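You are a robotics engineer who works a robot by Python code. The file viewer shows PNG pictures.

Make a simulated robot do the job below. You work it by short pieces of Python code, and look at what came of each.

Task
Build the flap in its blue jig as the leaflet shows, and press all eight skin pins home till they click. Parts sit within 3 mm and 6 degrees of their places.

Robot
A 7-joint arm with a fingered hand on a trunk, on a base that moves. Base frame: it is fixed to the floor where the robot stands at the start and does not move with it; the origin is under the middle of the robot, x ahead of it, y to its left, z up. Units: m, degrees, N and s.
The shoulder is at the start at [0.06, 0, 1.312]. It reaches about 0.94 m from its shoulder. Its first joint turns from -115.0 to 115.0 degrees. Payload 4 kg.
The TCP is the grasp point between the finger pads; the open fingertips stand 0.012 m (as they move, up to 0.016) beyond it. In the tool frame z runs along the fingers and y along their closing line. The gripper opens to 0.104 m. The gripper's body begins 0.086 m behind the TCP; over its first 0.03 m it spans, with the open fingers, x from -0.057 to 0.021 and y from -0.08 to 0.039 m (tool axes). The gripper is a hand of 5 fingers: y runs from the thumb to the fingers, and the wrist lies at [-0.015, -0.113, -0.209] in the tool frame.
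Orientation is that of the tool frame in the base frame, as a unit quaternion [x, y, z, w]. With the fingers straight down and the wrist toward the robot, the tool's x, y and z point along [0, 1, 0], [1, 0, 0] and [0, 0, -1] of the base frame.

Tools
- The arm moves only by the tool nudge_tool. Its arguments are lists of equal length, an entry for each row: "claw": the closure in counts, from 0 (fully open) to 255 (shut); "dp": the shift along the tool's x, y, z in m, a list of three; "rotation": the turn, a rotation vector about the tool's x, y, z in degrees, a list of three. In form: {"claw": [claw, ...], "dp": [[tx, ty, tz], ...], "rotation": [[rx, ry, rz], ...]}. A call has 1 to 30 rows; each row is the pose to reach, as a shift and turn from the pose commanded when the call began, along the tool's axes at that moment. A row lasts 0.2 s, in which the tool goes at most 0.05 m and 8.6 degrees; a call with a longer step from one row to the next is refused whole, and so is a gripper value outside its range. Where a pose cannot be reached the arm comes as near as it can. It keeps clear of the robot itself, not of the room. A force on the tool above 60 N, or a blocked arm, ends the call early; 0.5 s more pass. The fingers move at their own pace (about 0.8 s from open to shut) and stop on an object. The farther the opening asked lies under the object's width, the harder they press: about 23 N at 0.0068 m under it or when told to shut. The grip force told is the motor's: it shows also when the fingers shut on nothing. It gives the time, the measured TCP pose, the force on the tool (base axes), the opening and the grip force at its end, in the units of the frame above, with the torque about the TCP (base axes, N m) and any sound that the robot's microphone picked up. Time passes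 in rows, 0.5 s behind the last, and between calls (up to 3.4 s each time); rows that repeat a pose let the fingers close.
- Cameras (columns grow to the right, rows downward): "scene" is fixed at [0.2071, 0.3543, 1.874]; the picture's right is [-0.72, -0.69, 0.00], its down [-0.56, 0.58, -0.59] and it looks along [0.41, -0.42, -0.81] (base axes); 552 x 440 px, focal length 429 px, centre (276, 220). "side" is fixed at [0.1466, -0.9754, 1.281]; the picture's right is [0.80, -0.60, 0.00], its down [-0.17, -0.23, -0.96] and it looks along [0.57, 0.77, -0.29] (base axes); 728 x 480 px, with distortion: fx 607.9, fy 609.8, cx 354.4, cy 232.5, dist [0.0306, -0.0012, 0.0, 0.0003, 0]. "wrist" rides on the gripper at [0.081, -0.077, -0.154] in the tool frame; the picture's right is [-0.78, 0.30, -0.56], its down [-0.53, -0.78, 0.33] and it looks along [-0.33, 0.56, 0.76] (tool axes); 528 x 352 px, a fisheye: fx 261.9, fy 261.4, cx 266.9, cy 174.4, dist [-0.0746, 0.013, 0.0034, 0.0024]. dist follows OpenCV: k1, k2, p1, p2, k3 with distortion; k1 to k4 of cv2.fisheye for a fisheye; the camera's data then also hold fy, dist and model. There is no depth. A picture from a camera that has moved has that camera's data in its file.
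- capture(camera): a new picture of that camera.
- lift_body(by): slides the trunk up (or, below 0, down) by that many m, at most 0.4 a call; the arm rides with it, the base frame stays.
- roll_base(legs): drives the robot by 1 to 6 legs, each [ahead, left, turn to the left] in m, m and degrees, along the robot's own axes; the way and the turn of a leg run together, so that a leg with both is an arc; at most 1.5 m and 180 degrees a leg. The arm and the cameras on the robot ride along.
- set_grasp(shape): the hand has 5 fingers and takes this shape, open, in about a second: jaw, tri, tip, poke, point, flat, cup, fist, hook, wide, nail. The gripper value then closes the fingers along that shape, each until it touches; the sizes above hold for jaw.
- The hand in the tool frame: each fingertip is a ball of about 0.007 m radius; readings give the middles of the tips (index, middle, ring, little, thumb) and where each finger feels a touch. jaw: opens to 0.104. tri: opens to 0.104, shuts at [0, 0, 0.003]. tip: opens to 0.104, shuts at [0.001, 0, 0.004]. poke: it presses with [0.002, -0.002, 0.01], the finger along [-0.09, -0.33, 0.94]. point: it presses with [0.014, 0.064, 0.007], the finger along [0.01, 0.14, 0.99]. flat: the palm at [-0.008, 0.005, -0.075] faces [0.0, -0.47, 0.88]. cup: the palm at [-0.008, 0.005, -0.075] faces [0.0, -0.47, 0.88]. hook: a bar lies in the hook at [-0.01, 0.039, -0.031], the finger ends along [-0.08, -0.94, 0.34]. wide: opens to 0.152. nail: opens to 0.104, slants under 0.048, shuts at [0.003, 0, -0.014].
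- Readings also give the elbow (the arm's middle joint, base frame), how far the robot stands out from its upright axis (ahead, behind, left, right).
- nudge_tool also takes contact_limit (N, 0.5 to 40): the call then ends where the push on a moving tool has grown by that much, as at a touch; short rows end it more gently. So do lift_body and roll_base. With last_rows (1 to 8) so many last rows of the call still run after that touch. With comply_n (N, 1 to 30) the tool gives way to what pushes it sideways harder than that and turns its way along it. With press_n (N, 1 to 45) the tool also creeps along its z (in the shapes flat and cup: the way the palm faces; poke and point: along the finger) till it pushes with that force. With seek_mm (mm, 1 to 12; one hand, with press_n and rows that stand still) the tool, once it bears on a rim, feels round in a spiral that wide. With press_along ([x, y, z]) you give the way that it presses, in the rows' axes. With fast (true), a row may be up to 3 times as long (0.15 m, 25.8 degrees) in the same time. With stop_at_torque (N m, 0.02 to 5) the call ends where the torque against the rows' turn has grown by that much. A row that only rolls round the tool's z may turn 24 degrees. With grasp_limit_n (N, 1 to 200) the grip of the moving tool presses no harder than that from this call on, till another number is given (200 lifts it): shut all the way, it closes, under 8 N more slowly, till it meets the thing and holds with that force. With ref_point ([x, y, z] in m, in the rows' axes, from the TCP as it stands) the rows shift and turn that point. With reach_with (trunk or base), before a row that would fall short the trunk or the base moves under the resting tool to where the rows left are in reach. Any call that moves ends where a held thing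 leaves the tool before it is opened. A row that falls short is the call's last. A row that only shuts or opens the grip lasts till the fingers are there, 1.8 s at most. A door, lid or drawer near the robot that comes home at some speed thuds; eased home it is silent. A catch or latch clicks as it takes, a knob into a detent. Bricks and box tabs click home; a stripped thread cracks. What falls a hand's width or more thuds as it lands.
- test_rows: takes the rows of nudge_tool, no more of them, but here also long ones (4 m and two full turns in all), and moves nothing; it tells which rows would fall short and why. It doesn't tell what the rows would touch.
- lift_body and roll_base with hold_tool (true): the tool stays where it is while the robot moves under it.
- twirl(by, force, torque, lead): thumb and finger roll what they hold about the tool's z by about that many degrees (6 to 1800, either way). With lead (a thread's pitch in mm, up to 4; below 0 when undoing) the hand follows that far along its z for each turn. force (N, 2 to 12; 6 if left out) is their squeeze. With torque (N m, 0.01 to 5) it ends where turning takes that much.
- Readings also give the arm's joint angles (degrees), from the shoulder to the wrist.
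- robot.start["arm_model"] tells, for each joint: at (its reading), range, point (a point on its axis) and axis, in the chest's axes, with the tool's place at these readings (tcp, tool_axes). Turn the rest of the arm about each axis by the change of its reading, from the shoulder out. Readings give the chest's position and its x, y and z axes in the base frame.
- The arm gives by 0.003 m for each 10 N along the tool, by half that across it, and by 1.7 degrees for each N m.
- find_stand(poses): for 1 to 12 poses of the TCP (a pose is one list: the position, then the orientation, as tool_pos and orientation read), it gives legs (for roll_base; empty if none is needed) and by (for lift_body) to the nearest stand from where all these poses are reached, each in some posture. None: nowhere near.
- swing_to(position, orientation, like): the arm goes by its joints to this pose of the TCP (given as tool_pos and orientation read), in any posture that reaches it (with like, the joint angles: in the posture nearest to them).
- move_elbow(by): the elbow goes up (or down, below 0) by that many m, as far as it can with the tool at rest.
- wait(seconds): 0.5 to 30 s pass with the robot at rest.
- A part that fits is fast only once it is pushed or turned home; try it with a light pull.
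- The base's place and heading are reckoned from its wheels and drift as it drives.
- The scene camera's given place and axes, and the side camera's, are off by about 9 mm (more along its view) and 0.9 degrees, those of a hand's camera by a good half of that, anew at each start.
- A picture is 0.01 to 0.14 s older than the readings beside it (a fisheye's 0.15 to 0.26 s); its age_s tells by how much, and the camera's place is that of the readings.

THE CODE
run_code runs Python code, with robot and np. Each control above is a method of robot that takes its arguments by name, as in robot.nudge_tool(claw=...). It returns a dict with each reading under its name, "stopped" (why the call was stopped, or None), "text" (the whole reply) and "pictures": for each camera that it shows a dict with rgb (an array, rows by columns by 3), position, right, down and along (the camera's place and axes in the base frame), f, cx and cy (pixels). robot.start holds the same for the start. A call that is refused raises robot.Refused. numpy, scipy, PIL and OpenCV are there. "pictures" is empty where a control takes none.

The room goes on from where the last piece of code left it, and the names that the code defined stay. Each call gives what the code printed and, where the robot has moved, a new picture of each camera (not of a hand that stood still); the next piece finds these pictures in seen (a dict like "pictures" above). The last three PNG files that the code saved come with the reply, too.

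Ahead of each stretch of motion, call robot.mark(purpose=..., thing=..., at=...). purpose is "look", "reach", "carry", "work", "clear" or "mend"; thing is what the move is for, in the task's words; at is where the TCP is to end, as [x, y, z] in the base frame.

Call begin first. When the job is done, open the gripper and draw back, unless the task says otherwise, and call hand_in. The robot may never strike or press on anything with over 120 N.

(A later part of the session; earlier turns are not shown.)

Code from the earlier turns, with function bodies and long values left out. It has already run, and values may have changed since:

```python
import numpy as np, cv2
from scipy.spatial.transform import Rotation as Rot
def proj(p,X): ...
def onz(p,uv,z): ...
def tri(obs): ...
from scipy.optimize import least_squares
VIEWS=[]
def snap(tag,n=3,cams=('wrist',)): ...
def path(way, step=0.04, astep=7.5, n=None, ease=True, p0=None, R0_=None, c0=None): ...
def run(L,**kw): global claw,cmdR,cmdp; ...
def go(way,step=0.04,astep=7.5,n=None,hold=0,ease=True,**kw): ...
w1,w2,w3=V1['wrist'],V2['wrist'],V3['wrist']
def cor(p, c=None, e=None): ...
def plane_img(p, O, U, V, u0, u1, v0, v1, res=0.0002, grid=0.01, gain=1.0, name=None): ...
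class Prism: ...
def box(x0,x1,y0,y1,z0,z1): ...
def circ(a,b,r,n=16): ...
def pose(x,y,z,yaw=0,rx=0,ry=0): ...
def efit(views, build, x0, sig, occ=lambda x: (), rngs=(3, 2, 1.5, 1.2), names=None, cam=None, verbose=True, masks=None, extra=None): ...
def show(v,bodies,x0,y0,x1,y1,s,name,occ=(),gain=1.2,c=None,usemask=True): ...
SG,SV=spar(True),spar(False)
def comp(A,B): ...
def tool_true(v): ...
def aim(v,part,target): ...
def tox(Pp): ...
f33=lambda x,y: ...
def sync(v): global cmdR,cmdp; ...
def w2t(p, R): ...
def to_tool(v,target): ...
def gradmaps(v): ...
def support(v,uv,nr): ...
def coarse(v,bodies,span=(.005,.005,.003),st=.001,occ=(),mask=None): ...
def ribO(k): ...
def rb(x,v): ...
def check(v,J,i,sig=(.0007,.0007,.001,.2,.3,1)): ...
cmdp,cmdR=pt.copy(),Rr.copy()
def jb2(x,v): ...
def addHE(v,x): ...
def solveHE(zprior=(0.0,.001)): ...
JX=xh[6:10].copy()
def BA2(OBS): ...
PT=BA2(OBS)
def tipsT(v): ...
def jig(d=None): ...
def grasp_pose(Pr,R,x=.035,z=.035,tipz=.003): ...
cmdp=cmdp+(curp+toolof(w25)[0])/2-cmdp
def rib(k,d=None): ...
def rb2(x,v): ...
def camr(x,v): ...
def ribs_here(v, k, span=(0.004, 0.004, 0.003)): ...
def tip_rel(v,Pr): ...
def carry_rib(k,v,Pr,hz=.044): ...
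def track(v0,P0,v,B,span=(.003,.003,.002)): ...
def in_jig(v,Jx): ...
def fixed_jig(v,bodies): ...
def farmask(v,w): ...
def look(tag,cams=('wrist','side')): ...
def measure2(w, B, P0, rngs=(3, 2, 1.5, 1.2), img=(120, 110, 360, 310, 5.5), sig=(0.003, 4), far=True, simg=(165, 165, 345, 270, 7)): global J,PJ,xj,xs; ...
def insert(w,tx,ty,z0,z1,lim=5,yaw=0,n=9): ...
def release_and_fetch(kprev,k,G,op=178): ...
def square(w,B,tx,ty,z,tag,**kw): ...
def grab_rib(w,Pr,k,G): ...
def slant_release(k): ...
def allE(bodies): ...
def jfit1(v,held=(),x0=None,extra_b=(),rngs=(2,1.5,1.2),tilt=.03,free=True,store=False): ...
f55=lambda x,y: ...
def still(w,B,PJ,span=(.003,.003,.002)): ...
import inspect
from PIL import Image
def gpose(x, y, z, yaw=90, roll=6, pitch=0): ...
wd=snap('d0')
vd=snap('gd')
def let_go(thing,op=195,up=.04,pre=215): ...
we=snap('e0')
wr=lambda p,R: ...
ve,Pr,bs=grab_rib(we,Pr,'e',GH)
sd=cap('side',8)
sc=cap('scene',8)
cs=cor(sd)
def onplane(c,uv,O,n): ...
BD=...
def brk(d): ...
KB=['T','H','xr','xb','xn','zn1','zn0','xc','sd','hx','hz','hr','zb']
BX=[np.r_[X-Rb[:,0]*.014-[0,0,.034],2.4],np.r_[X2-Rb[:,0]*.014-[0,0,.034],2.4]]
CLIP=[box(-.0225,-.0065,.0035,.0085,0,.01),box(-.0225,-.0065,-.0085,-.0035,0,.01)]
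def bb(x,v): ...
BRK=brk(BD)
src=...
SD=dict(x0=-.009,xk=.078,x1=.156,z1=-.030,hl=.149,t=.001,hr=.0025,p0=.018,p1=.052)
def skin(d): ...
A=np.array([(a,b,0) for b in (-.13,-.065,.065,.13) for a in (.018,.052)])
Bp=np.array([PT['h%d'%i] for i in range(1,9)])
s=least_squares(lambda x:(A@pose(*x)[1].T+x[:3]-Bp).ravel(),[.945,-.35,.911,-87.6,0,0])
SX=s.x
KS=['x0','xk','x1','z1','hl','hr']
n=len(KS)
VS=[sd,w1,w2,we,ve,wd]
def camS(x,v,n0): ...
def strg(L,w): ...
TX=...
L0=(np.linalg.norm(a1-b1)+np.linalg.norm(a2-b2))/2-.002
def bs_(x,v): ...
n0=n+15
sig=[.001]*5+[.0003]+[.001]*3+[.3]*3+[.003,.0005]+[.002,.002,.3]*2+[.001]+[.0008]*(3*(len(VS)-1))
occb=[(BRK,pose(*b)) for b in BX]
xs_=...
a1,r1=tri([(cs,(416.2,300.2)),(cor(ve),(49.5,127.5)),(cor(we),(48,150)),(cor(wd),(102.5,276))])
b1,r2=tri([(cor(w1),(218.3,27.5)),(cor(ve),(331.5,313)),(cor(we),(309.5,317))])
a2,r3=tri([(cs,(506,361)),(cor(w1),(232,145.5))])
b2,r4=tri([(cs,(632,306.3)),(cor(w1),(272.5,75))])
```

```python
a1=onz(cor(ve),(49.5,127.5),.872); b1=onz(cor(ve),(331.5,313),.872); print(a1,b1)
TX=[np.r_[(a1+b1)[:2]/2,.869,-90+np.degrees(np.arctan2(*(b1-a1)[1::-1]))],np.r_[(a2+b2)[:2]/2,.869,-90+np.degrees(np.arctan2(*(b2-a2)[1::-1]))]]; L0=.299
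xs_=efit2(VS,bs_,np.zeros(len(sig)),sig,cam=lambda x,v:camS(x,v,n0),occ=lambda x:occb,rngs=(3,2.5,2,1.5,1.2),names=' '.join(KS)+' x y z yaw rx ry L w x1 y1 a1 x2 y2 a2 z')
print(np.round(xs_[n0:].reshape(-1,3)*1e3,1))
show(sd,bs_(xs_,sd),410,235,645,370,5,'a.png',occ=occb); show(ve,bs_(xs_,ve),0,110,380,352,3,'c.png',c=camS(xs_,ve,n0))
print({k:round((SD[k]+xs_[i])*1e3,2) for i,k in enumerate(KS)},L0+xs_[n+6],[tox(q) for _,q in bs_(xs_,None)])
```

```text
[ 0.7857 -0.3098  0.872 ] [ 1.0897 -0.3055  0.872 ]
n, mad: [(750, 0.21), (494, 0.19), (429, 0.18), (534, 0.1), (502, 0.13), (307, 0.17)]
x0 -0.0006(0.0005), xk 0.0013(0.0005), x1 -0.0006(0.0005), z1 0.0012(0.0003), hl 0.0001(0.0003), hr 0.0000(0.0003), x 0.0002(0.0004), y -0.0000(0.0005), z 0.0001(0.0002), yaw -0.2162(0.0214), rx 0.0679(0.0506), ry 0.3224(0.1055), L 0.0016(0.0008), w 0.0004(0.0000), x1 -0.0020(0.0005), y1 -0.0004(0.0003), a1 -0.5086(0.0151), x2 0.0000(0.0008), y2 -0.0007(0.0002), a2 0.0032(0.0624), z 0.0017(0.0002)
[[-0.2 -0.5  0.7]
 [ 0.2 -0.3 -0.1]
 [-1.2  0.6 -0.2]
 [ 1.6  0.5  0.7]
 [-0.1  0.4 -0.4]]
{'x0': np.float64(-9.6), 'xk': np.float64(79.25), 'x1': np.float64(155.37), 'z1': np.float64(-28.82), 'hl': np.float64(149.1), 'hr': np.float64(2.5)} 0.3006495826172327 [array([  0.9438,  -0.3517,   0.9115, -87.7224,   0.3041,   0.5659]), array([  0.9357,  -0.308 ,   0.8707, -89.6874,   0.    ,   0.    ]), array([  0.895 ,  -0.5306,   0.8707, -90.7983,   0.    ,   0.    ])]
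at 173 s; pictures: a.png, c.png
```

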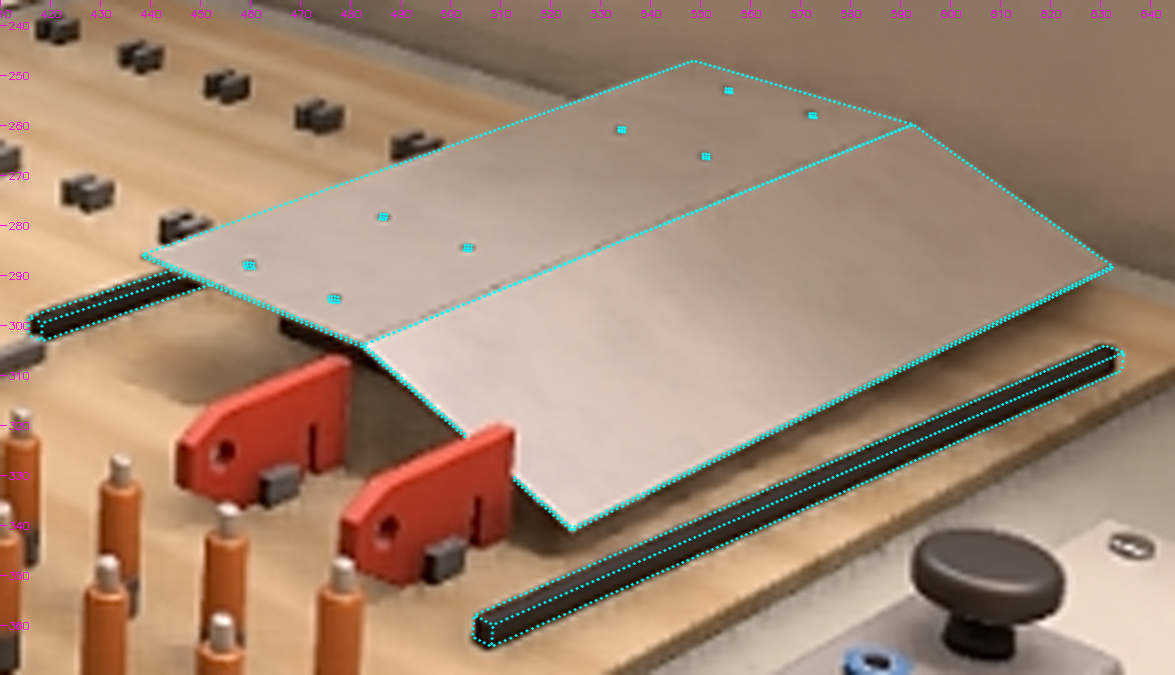

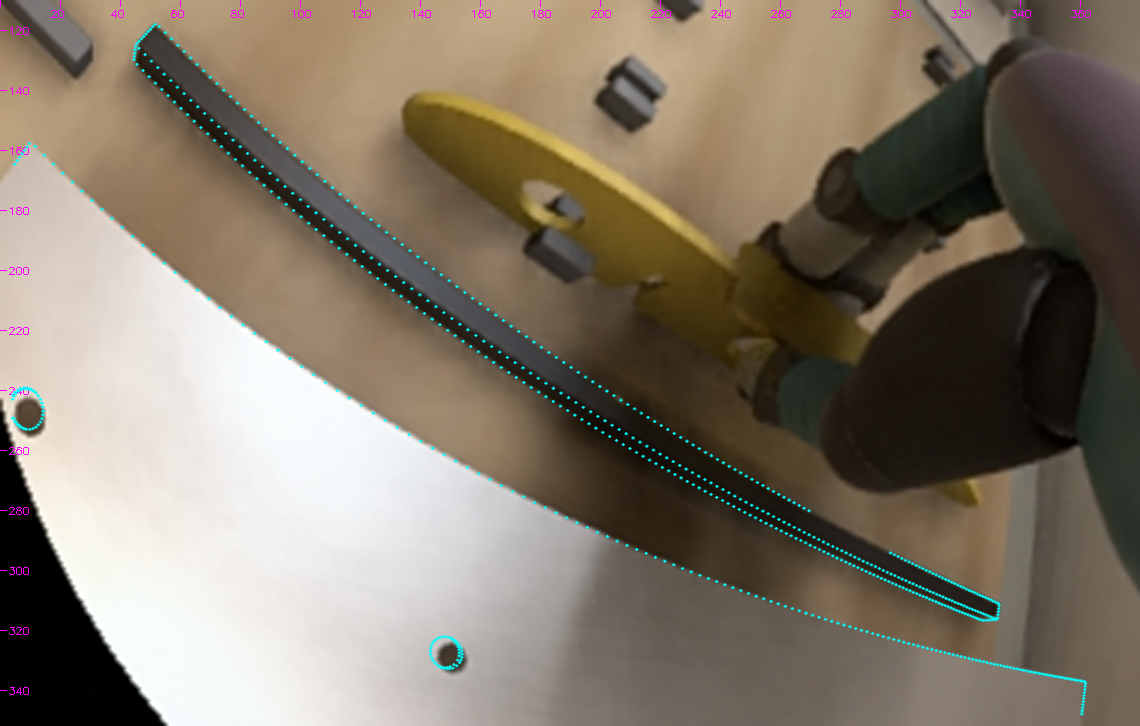

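```python
SDf=dict(SD); SDf.update({k:SD[k]+xs_[i] for i,k in enumerate(KS)}); SDf['hl']=.1493; SK=skin(SDf); SXf=SX+xs_[n:n+6]; SXf[4:]=0
STR=strg(.2995,.0062); TXf=[tox(q)[:4] for _,q in bs_(xs_,None)[1:]]
print([P.prof[:,0].max() for P in SG],[ (P.ax,P.lo,P.hi) for P in SG])
LR=np.array(PT['leafTR']); 
best=[]
for i,vv in enumerate(VIEWS):
    if vv['cam']=='wrist':
        c=np.array([.95,.13,.98]); u=proj(cor(vv),c)[0]; best.append((round(float(np.linalg.norm(vv['position']-c)),3),i,vv['tag'],u.round(0).tolist()))
print(sorted(best)[:14])
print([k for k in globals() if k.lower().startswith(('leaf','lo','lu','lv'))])
```

```text
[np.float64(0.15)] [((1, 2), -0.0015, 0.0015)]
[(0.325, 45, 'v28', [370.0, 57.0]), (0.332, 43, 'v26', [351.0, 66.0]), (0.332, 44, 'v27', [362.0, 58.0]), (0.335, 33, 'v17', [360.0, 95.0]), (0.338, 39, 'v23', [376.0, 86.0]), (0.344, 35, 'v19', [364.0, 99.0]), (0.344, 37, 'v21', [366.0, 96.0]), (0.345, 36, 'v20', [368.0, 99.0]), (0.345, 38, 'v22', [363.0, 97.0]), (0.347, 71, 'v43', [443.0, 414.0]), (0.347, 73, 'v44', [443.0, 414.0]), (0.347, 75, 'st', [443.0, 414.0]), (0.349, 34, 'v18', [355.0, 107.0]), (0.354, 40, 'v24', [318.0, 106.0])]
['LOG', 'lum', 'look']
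at 173 s; pictures: none, as the robot has not moved
```

```python
va=VIEWS[40]; vb=VIEWS[45]
Image.fromarray(va['rgb']).resize((1056,704),Image.LANCZOS).save('a.png')
A_,_=tri([(cs,(419.5,117.5)),(cor(sc),(142,122))]); B_,_=tri([(cs,(309.5,103.8)),(cor(vb),(0,0))]) if False else (None,None)
print(A_)
C_,r=tri([(cs,(366.5,246.5)),(cor(wd),(289,123)),(cor(we),(257,74.5))]); print(C_,r)
Vv=(A_-C_); Hh=np.linalg.norm(Vv); Vv/=Hh; U=np.array([np.sin(np.radians(2.4)),-np.cos(np.radians(2.4)),0]); U-=Vv*(U@Vv); U/=np.linalg.norm(U)
ims=[plane_img(cor(v_),C_,U,Vv,-.37,.01,-.01,Hh+.01,res=.0003,grid=0,gain=1.2) for v_ in (va,vb)]
Image.fromarray(ims[0]).save('b.png'); Image.fromarray(ims[1]).save('c.png')
```

```text
[ 1.0519 -0.0154  1.1277]
[ 0.906  -0.0188  0.8671] [array([-0. , -0.1]), array([ 0.7, -0. ]), array([-0.8,  0. ])]
at 173 s; pictures: a.png, b.png, c.png
```

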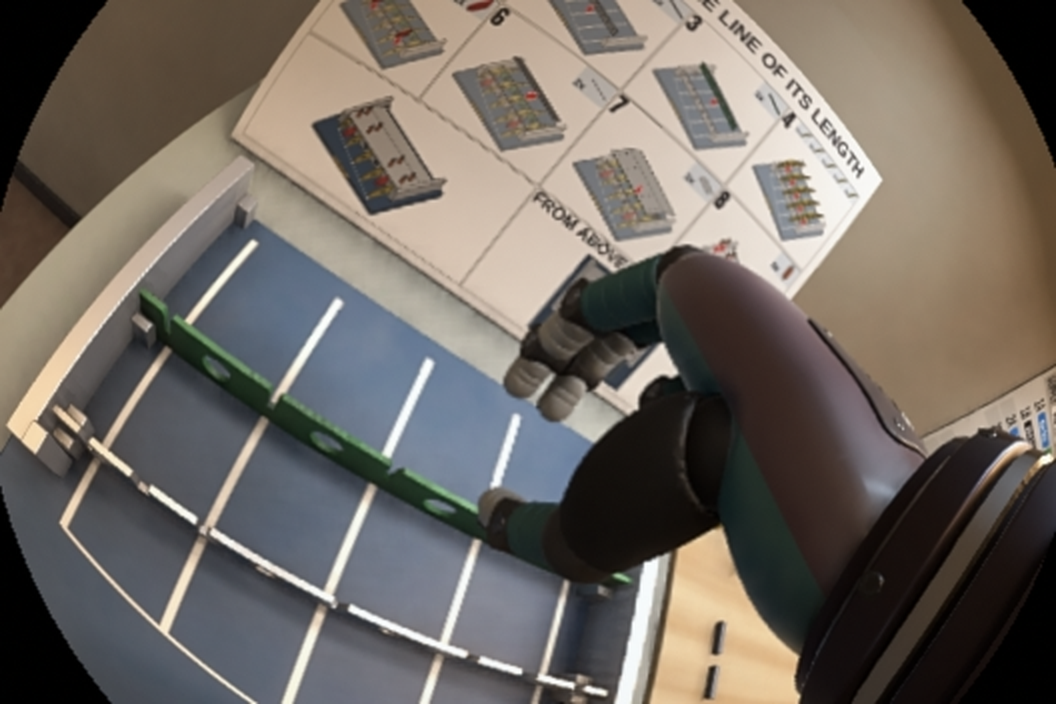

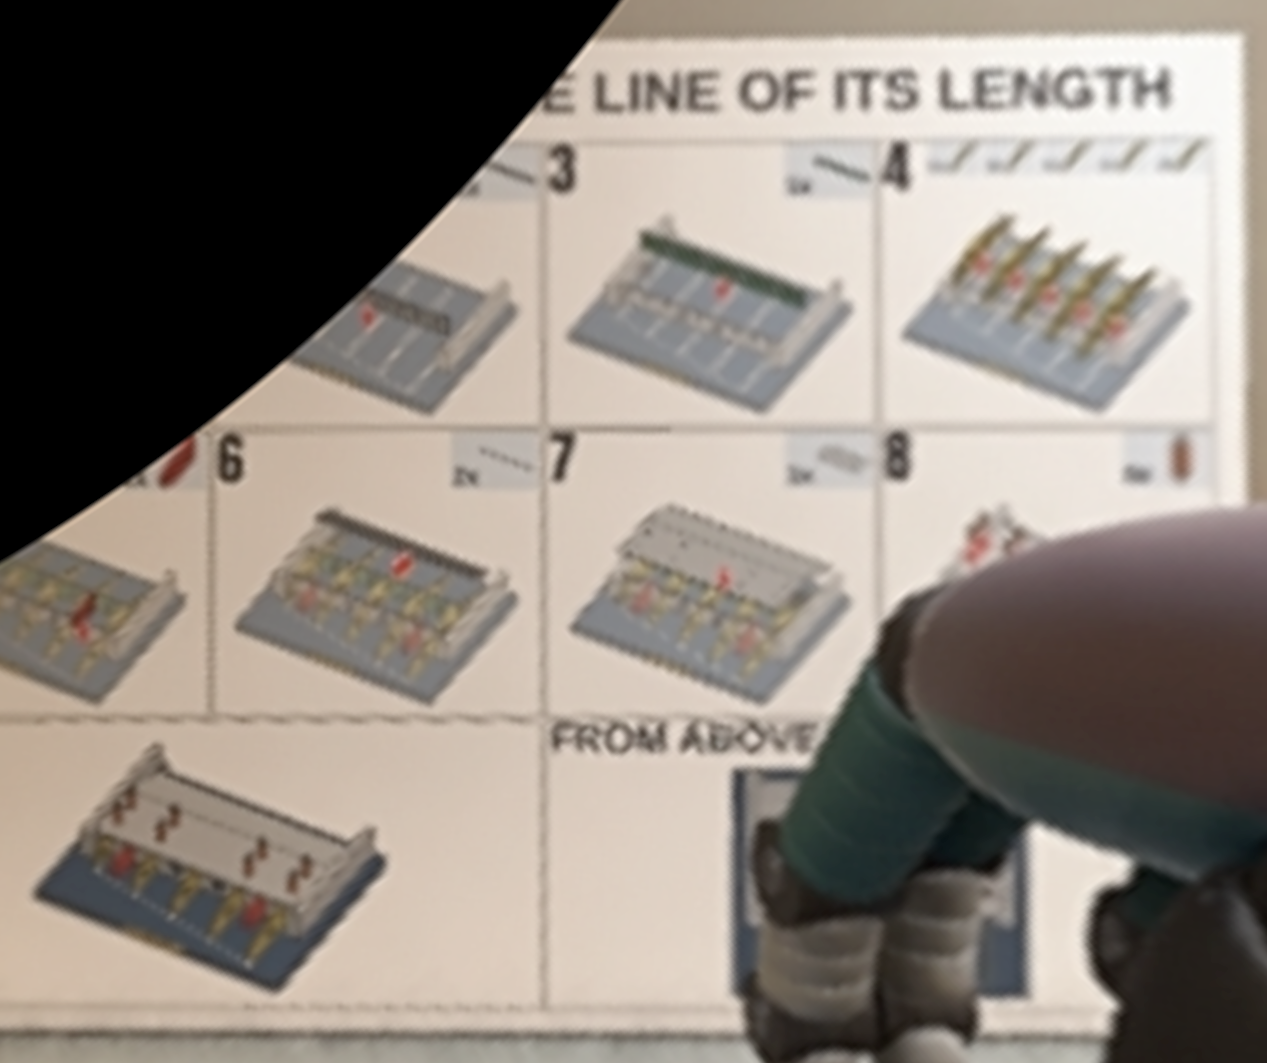

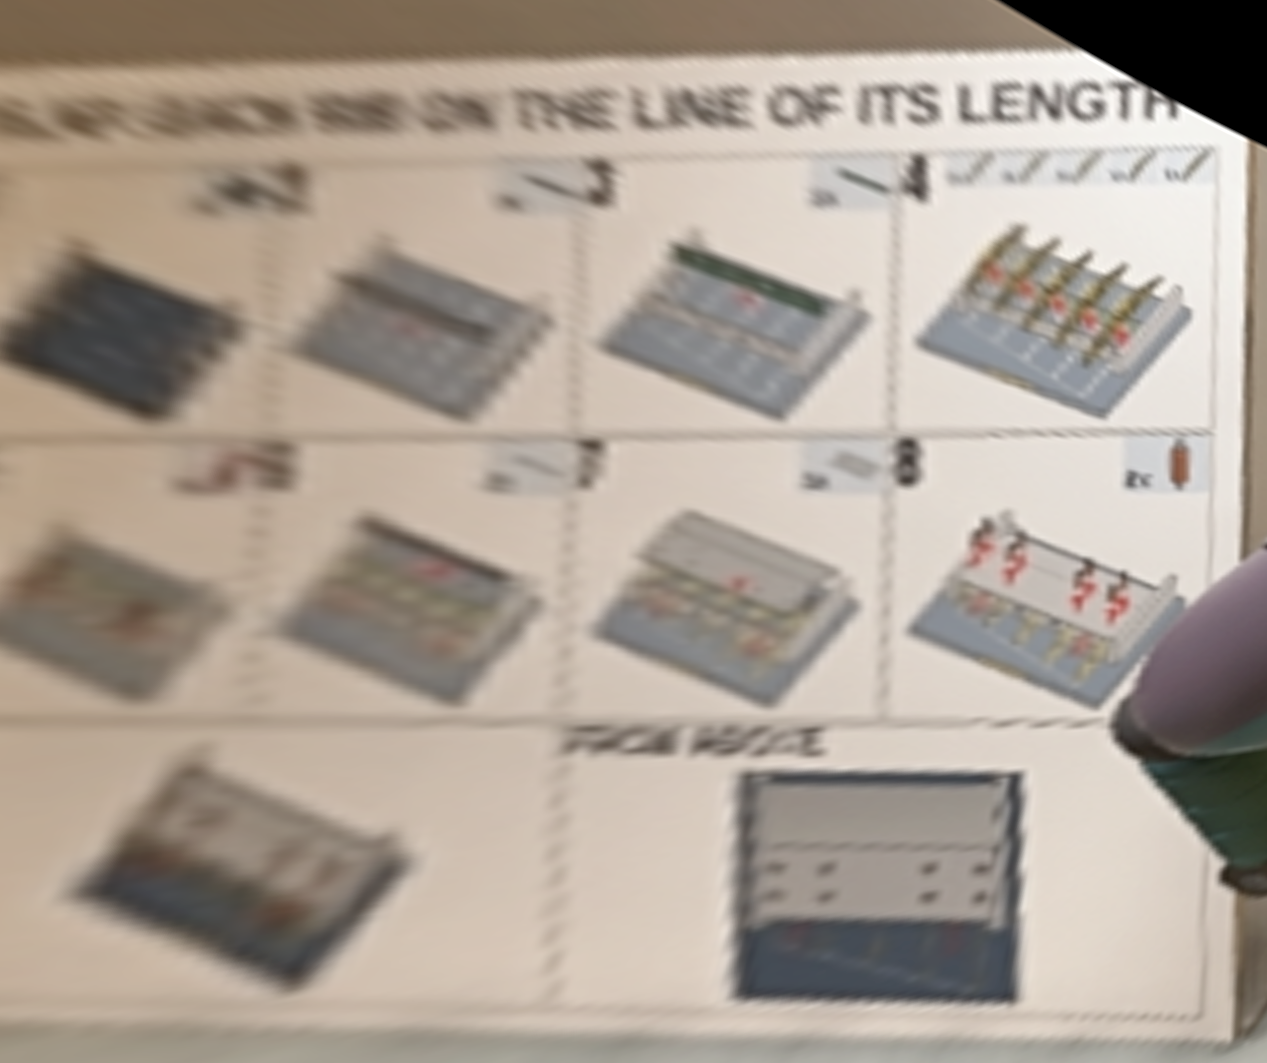

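```python
let_go('rib for line 3',op=180,up=.046)
GB=gpose(-.024,.0006,.0300,87.2,6,5)
BX=[b+[0,0,.0008,0] for b in BX]
p,R=comp(pose(*BX[0]),GB)
robot.mark(purpose='reach',thing='first red bracket',at=[float(a) for a in p])
way=[(cmdp+[.003,-.04,.022],None,195),([.735,-.2,.985],R,195),(p+[-.004,.02,.05],R,196),(p+[0,0,.028],R,196)]
go(way,hold=3)
wb=snap('b0')
def brk_here(v,j,left,span=(.004,.004,.003),fit=True):
    def b(x,v): return [(BRK,pose(*(BX[i]+np.r_[x[:3],0]+(np.r_[x[3:5],0,x[5]] if i==j else 0)),x[6] if i==j else 0)) for i in left]+[(SK,pose(*(SXf+np.r_[x[:3],0,0,0]+np.r_[x[7:10],0,0,0])))]
    d=coarse(v,b(np.zeros(10),v),span=span)
    x=efit2([v],b,np.r_[d,np.zeros(7)],[.001]*3+[.0006,.0006,1,1.5]+[.0005]*3,rngs=(2,1.5,1.2),occ=lambda x:[(CLIP,q) for _,q in b(x,v)[:-1]])
    print('shift',np.round(x[:5]*1e3,1),np.round(x[5:7],1),np.round(x[7:]*1e3,1)); return b(x,v)[left.index(j)][1],b(x,v)
Pr,bs=brk_here(wb,0,[0,1]); tip_rel(wb,Pr)
show(wb,bs,120,140,380,352,4.5,'a.png')
```

```text
t 175.6 pos [0.7079 0.1803 0.9489] pos-cmd mm [ 0.7 -0.3 -1.4] rot-cmd [0.07 0.13 0.22] F [-0.4, 0.2, -0.2] T [0.05, 0.01, -0.04] open 0.0313 grip 0.1 q [5.2, 46.5, 41.6, 103.5, 35.2, 11.4, -105.7] stopped None
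   > joints allow a turn about the tool's z of: [360.0, -160.0]
t 180.7 pos [ 0.7615 -0.4307  0.9237] pos-cmd mm [ 2.  -0.7 -3.6] rot-cmd [ 0.09 -0.04  0.14] F [0.1, -0.2, 0.0] T [0.01, 0.01, 0.01] open 0.0259 grip 0.1 q [51.5, 68.9, 24.9, 50.0, 12.9, 87.7, -132.0] stopped None
   > mean force: [0.25, -0.08, -0.01]
   > joints allow a turn about the tool's z of: [130.0, -60.0]
n, mad: [(356, 0.23)]
shift [-1.8 -1.8 -1.2 -0.1  0.7] [-0.3  0.1] [ 0.7  0.4 -0.1]
tips in part frame mm [[-29.0, 20.4, 52.3], [-11.4, 19.2, 54.0], [-21.7, -20.3, 50.6]]
at 181 s; pictures: scene, wrist, side, a.png
```

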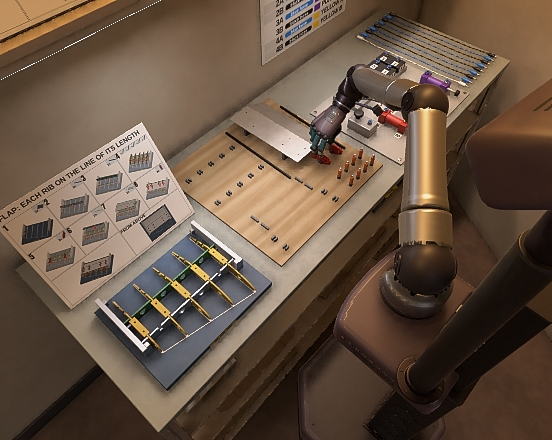

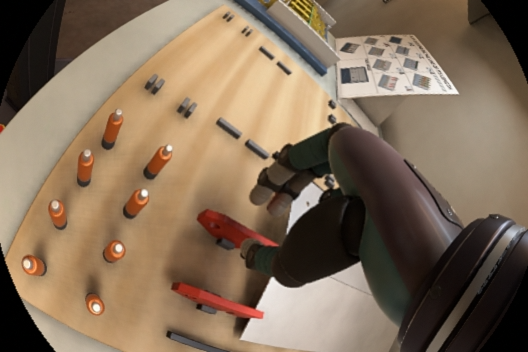

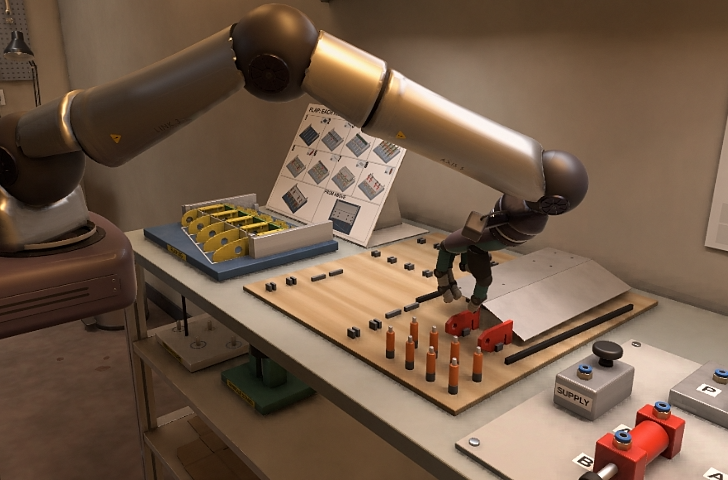

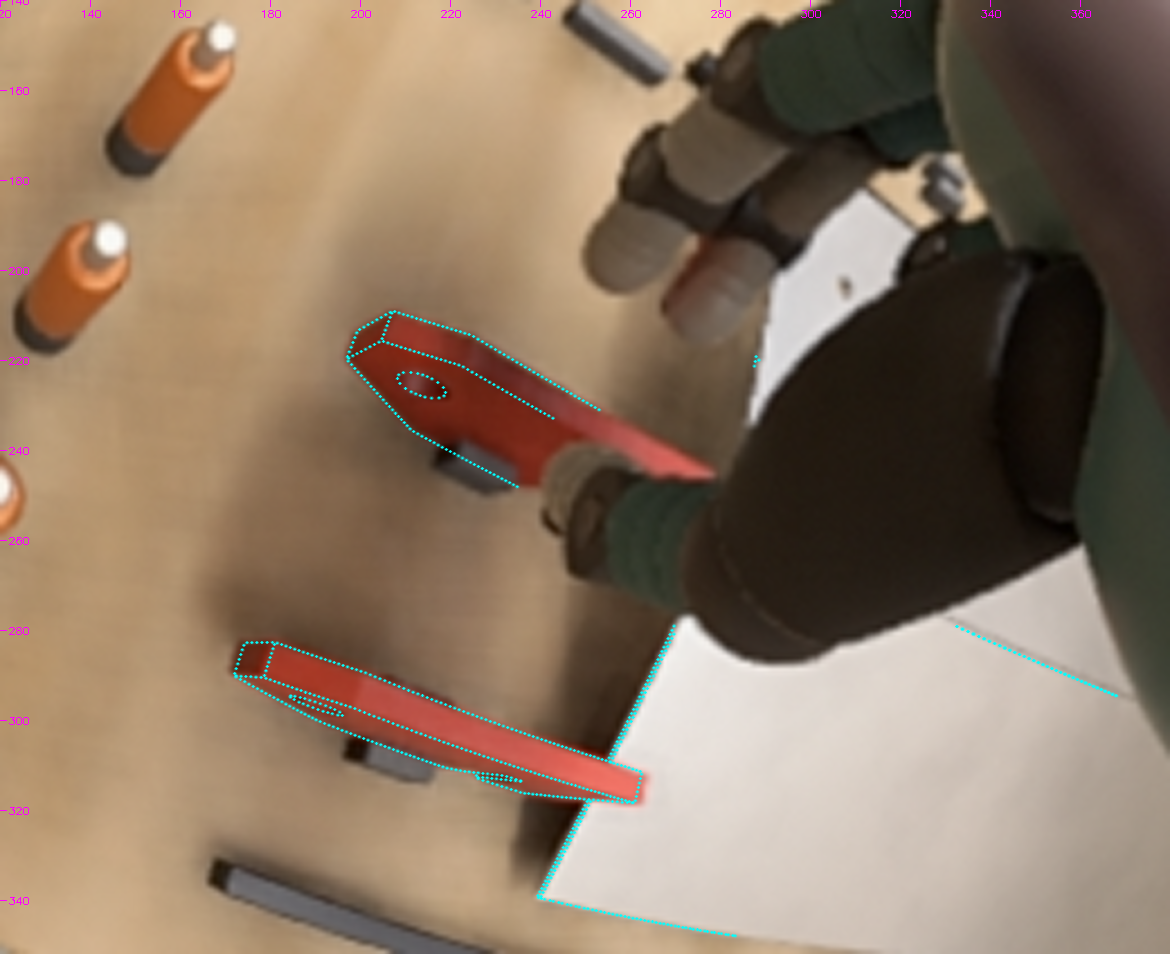

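```python
p,R=to_tool(wb,comp(Pr,GB))
L=path([(p,R,198)],n=5)+[(p,R,212)]+[(p,R,255)]*6
run(L,grasp_limit_n=11)
vb=snap('gb1'); Pr,bs=brk_here(vb,0,[0,1],span=(.003,.003,.002)); tip_rel(vb,Pr)
show(vb,bs,140,140,380,352,4.5,'a.png')
```

```text
t 184.5 pos [ 0.7581 -0.4282  0.899 ] pos-cmd mm [ 1.7  2.  -2.9] rot-cmd [ 0.23 -0.06  0.16] F [-0.2, -0.5, 0.0] T [-0.04, 0.03, 0.03] open 0.0009 grip 10.7 q [51.8, 70.9, 24.6, 51.0, 12.6, 85.2, -133.2] stopped None
   > mean force: [-0.17, -0.53, 0.24]
   > touch: [[0.008, 0.0011, 0.0034], [-0.0076, 0.0003, 0.004], -, -, [-0.0001, -0.0047, 0.0044]]
   > joints allow a turn about the tool's z of: [360.0, -60.0]
n, mad: [(264, 0.31)]
shift [-0.8 -2.2  0.4  0.  -0.3] [0.7 1. ] [0.4 0.4 0.5]
tips in part frame mm [[-31.9, 11.0, 25.4], [-16.4, 9.3, 26.8], [-24.8, -5.6, 26.1]]
at 185 s; pictures: scene, wrist, side, a.png
```

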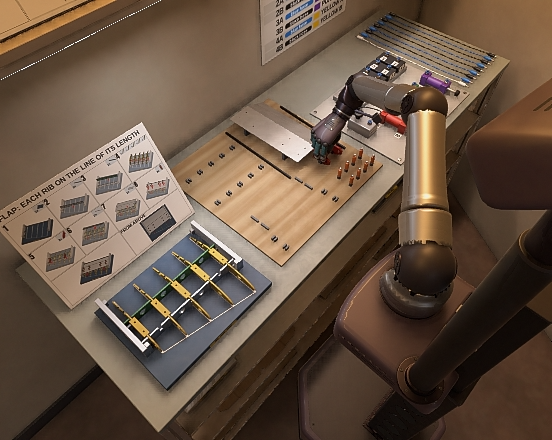

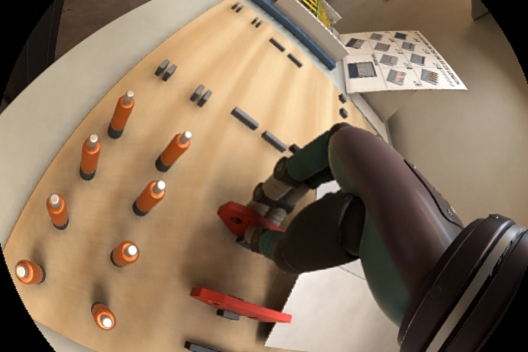

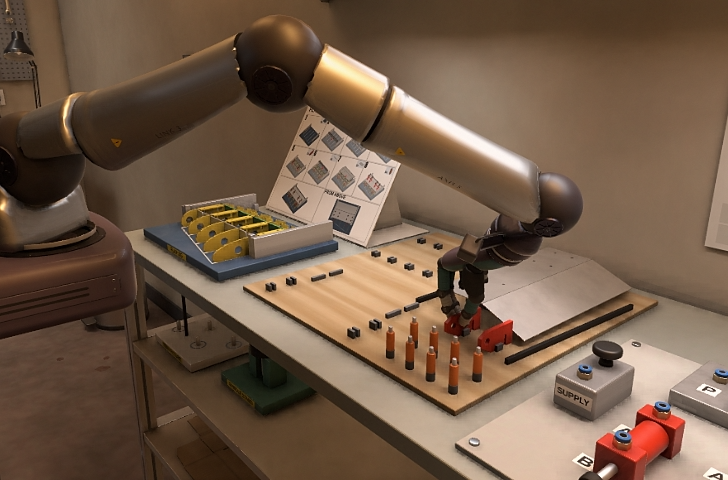

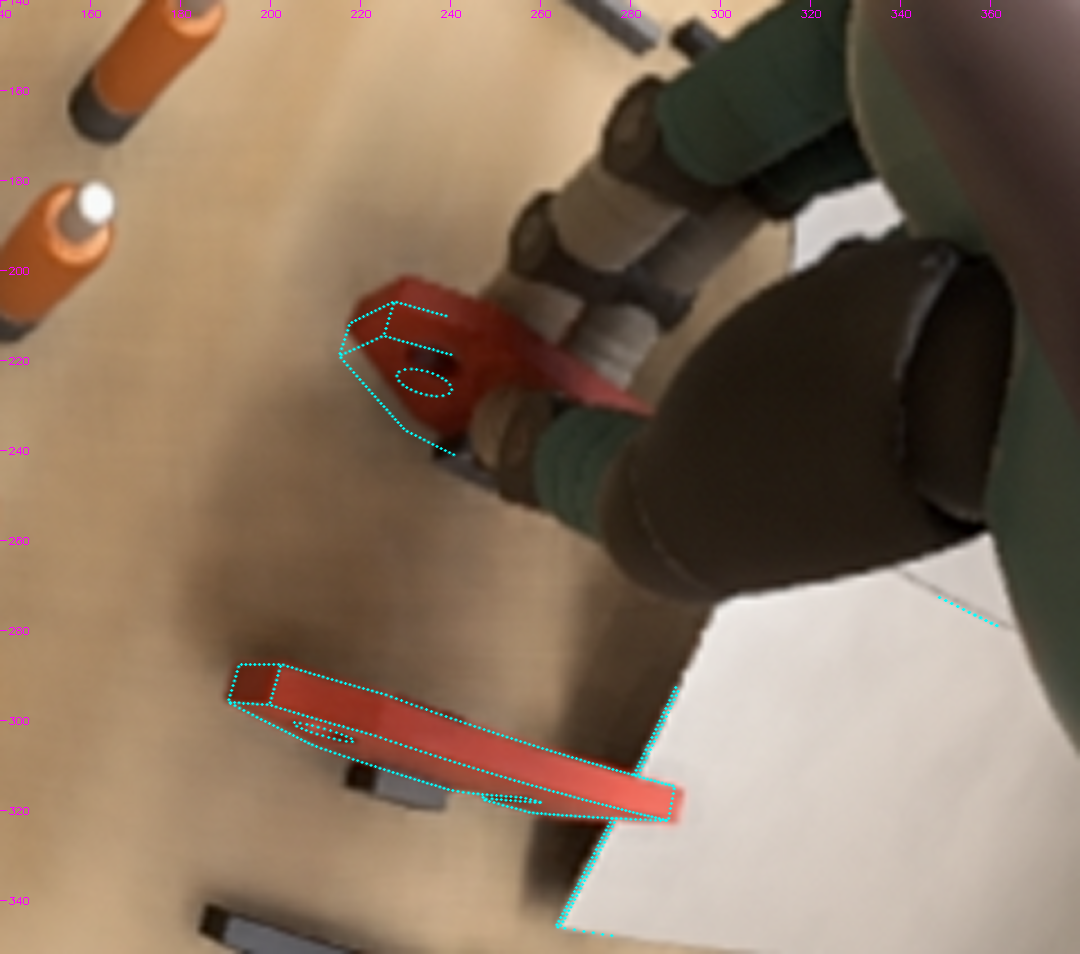

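```python
def tight(v,dx=0,dy=0):
    m=np.zeros(v['rgb'].shape[:2],np.uint8); m[v['rgb'].max(2)<6]=1
    P=np.array([(243+dx,233+dy),(246+dx,226+dy),(256+dx,224+dy),(266,228+dy),(283,230),(292,218),(305,203),(330,190),(326,124),(345,119),(378,135),(462,222),(490,210),(528,230),(528,352),(394,352),(362,272),(348,268),(296,276),(276,262),(252+dx,253+dy),(245+dx,245+dy)],np.int32)
    cv2.fillPoly(m,[P],1); return cv2.dilate(m,np.ones((3,3),np.uint8))
VS=[sd,wb,vb,w1]; n=len(KB)
def bb(x,v):
    d=dict(BD); d.update({k:BD[k]+x[i] for i,k in enumerate(KB)}); B_=brk(d)
    return [(B_,pose(*(BX[j]+np.r_[x[n+3*j:n+3*j+2],x[n+6],x[n+3*j+2]]))) for j in ((0,1) if v is not vb else (1,))]
x0=np.zeros(n+7+9); x0[n+7:n+10]=[.0018,.0015,.0012]; x0[n+10:n+13]=[.0008,.0022,-.0004]
xb_=efit2(VS,bb,x0,[.0003]+[.001]*(n-1)+[.001,.001,.5]*2+[.001]+[.001]*9,cam=lambda x,v:camS(x,v,n+7),rngs=(2,1.5,1.2,1.),occ=lambda x:[(CLIP,q) for _,q in bb(x,None)],names=' '.join(KB)+' x1 y1 a1 x2 y2 a2 z')
print({k:round(float(BD[k]+xb_[i])*1e3,1) for i,k in enumerate(KB)},np.round(xb_[n+7:]*1e3,1))
show(sd,bb(xb_,sd),435,295,525,365,10,'a.png',occ=[(CLIP,q) for _,q in bb(xb_,None)])
show(wb,bb(xb_,wb),160,195,290,330,7,'b.png',c=camS(xb_,wb,n+7),occ=[(CLIP,q) for _,q in bb(xb_,None)])
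```

```text
n, mad: [(156, 0.43), (214, 0.38), (175, 0.31), (90, 0.27)]
T -0.0000(0.0001), H -0.0000(0.0005), xr 0.0000(0.0005), xb 0.0000(0.0008), xn -0.0001(0.0004), zn1 -0.0000(0.0005), zn0 -0.0000(0.0006), xc 0.0000(0.0008), sd 0.0000(0.0010), hx -0.0000(0.0010), hz 0.0000(0.0009), hr 0.0000(0.0009), zb -0.0000(0.0005), x1 -0.0000(0.0005), y1 0.0001(0.0004), a1 -0.0239(0.3195), x2 -0.0000(0.0005), y2 -0.0002(0.0003), a2 0.0076(0.1217), z -0.0001(0.0004)
{'T': 6.0, 'H': 34.0, 'xr': 14.5, 'xb': -40.5, 'xn': -52.6, 'zn1': 27.0, 'zn0': 13.7, 'xc': -30.5, 'sd': 18.0, 'hx': -40.0, 'hz': 19.8, 'hr': 4.5, 'zb': 34.0} [ 1.8  1.5  1.1  0.8  2.1 -0.4  0.   0.1  0. ]
at 185 s; pictures: a.png, b.png
```

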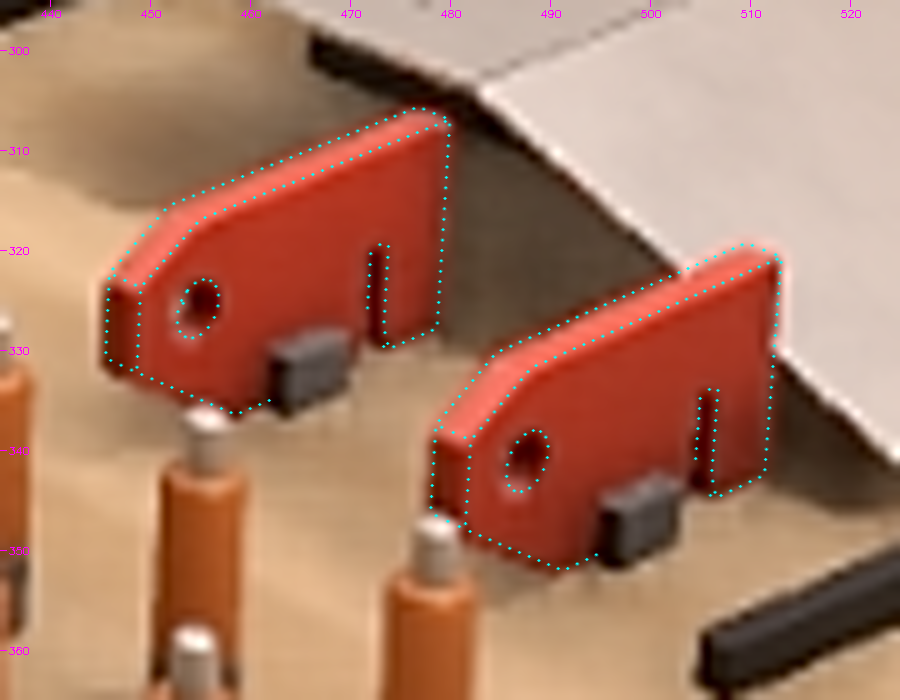

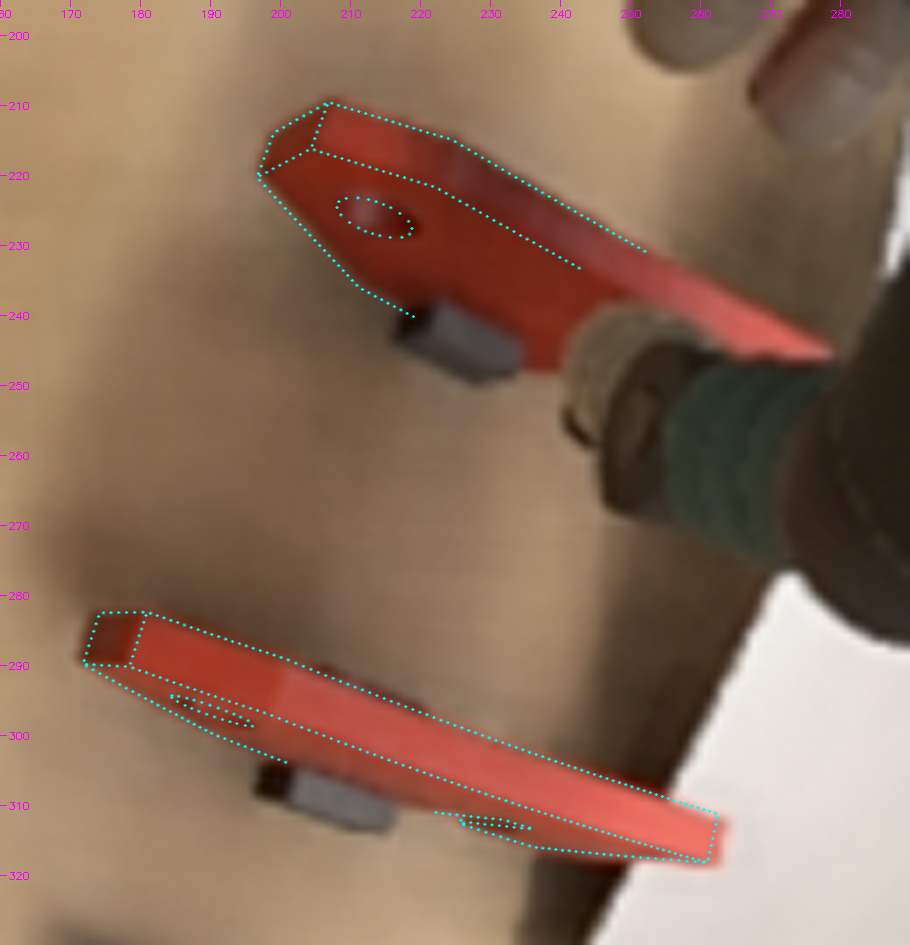

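```python
def brk(d):
    s=d['sw']
    pr=[(d['xn'],d['zn0']),(d['xc'],0),(-s-.0015,0),(-s,.004),(-s,d['sd']),(s,d['sd']),(s,.004),(s+.0015,0),(d['xr'],0),(d['xr'],d['H']),(d['xb'],d['zb']),(d['xn'],d['zn1'])]
    P=Prism(pr,(0,2),-d['T']/2,d['T']/2,holes=[circ(d['hx'],d['hz'],d['hr'])]); P.sharp=np.array([1,1,1,0,1,1,0,1,1,1,1,1],bool); return [P]
xb_=efit2(VS,bb,x0,[.0003]+[.001]*(n-1)+[.001,.001,.5]*2+[.001]+[.001]*9,cam=lambda x,v:camS(x,v,n+7),rngs=(2,1.5,1.2,1.),occ=lambda x:[(CLIP,q) for _,q in bb(x,None)],names=' '.join(KB)+' x1 y1 a1 x2 y2 a2 z')
print({k:round(float(BD[k]+xb_[i])*1e3,1) for i,k in enumerate(KB)},np.round(xb_[n+7:]*1e3,1))
show(sd,bb(xb_,sd),435,295,525,365,10,'a.png',occ=[(CLIP,q) for _,q in bb(xb_,None)])
show(wb,bb(xb_,wb),160,195,290,330,7,'b.png',c=camS(xb_,wb,n+7),occ=[(CLIP,q) for _,q in bb(xb_,None)])
```

```text
n, mad: [(171, 0.13), (241, 0.15), (185, 0.23), (99, 0.17)]
T -0.0002(0.0001), H 0.0002(0.0003), xr 0.0011(0.0004), xb 0.0001(0.0003), xn -0.0007(0.0003), zn1 0.0001(0.0004), zn0 -0.0009(0.0004), xc -0.0001(0.0007), sd 0.0001(0.0010), hx 0.0000(0.0010), hz -0.0001(0.0009), hr -0.0001(0.0009), zb -0.0002(0.0003), x1 -0.0001(0.0004), y1 0.0001(0.0004), a1 -0.3066(0.2627), x2 -0.0006(0.0004), y2 -0.0004(0.0003), a2 -0.0284(0.1028), z -0.0009(0.0003)
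{'T': 5.8, 'H': 34.2, 'xr': 15.6, 'xb': -40.4, 'xn': -53.2, 'zn1': 27.1, 'zn0': 12.8, 'xc': -30.6, 'sd': 18.1, 'hx': -40.0, 'hz': 19.7, 'hr': 4.4, 'zb': 33.8} [ 1.3  1.6 -0.4 -0.1  1.9 -1.9 -0.   0.6  0.3]
at 185 s; pictures: a.png, b.png
```

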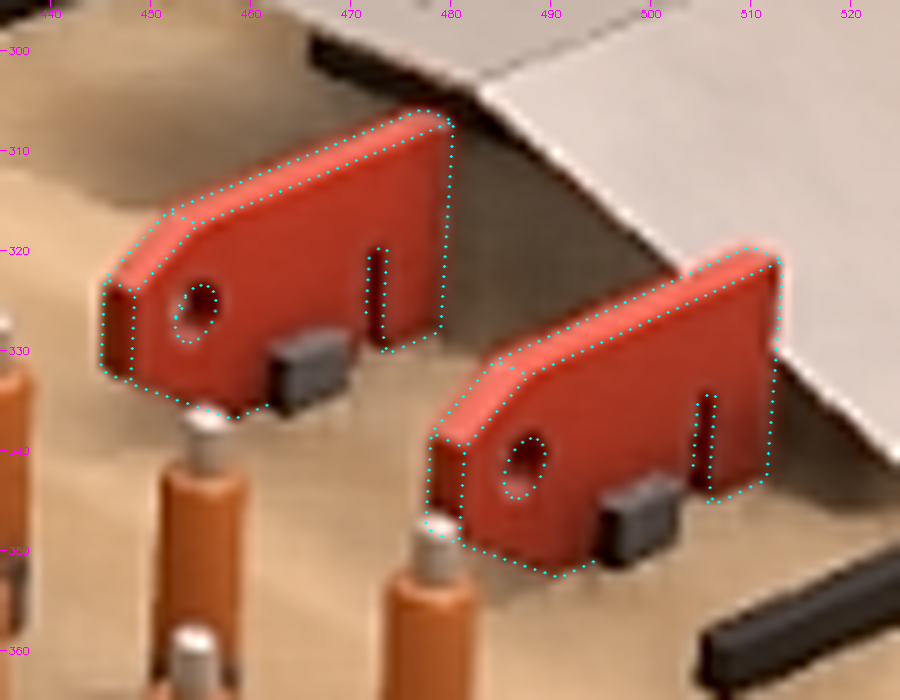

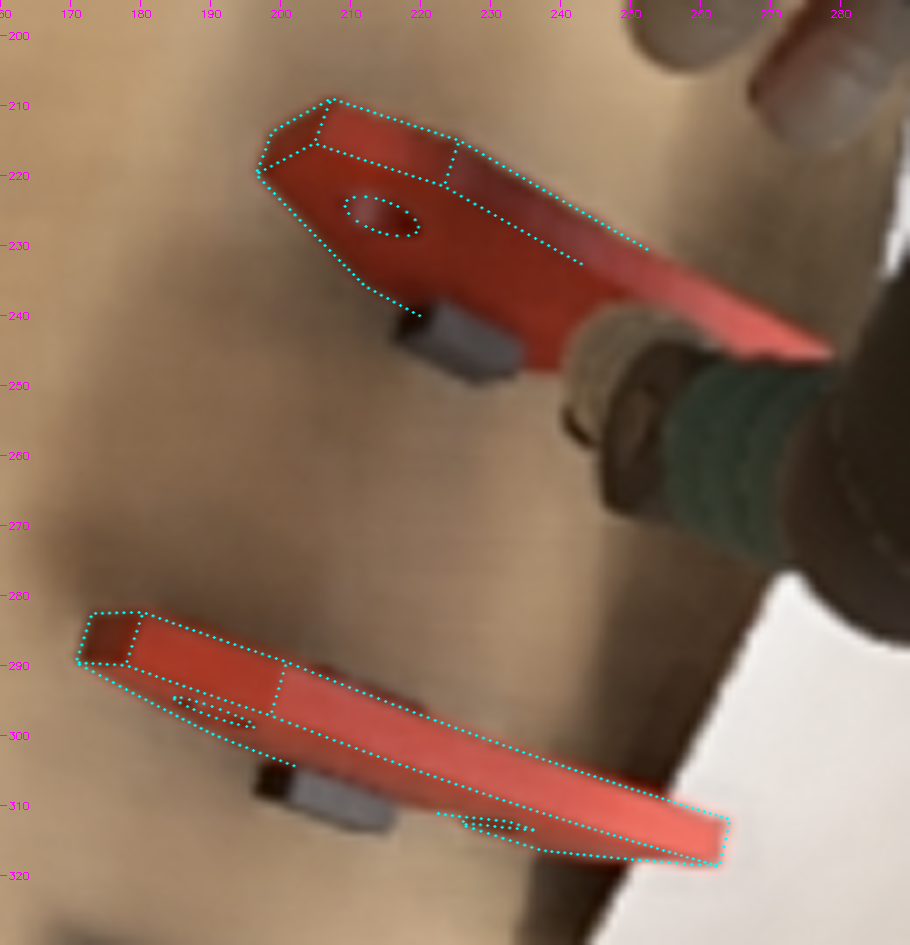

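```python
BD.update({k:BD[k]+xb_[i] for i,k in enumerate(KB)}); BD['T']=.006; BRK=brk(BD)
BX=[BX[j]+np.r_[xb_[n+3*j:n+3*j+2],xb_[n+6],xb_[n+3*j+2]] for j in (0,1)]
efit_old=efit; efit=efit2
vb['mask']=tight(vb)
x0=tox(Pr); x0[1]+=.0015; x0[3]-=2.5; x0[4]-=2
x0[:3]+=coarse(vb,[(BRK,pose(*x0))],span=(.002,.003,.001))
x=efit([vb],lambda x,v:[(BRK,pose(*x))],x0,[.001,.002,.0007,3,3,1],rngs=(3,2,1.5,1.2),names='x y z yaw rx ry'); Pb=pose(*x); tip_rel(vb,Pb)
show(vb,[(BRK,Pb)],200,180,310,260,10,'a.png')
def carry_brk(v,Pb,ty,thing,hz=.048):
    tgt=comp(pose(*JX),pose(0,ty,hz)); p,R=aim(v,Pb,tgt); p0=cmdp.copy()
    robot.mark(purpose='carry',thing=thing,at=[float(a) for a in p-[0,0,hz]])
    L=[(p0+[-.003,0,.002],cmdR,255),(p0+[-.006,0,.005],cmdR,255),(p0+[-.008,0,.012],cmdR,255),(p0+[-.01,0,.025],cmdR,255)]
    L+=path([(p0+[-.014,.015,.06],None),([.725,-.25,.99],None),(p+[.008,-.07,.026],R),(p,R)],p0=L[-1][0],step=.04)
    return run(L+[L[-1]]*3)
print(np.degrees(Rot.from_matrix(aim(vb,Pb,comp(pose(*JX),pose(0,.0975,.048)))[1]@cmdR.T).as_rotvec()))
```

```text
n, mad: [(78, 0.13)]
x 0.7839(0.0005), y -0.4309(0.0005), z 0.8686(0.0007), yaw -0.7406(0.5840), rx -1.2720(0.5441), ry 0.4150(0.7106)
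tips in part frame mm [[-33.9, 6.5, 26.5], [-18.3, 5.8, 28.0], [-25.7, -9.6, 26.6]]
[ 1.278  -0.3967  3.1237]
at 185 s; pictures: a.png
```

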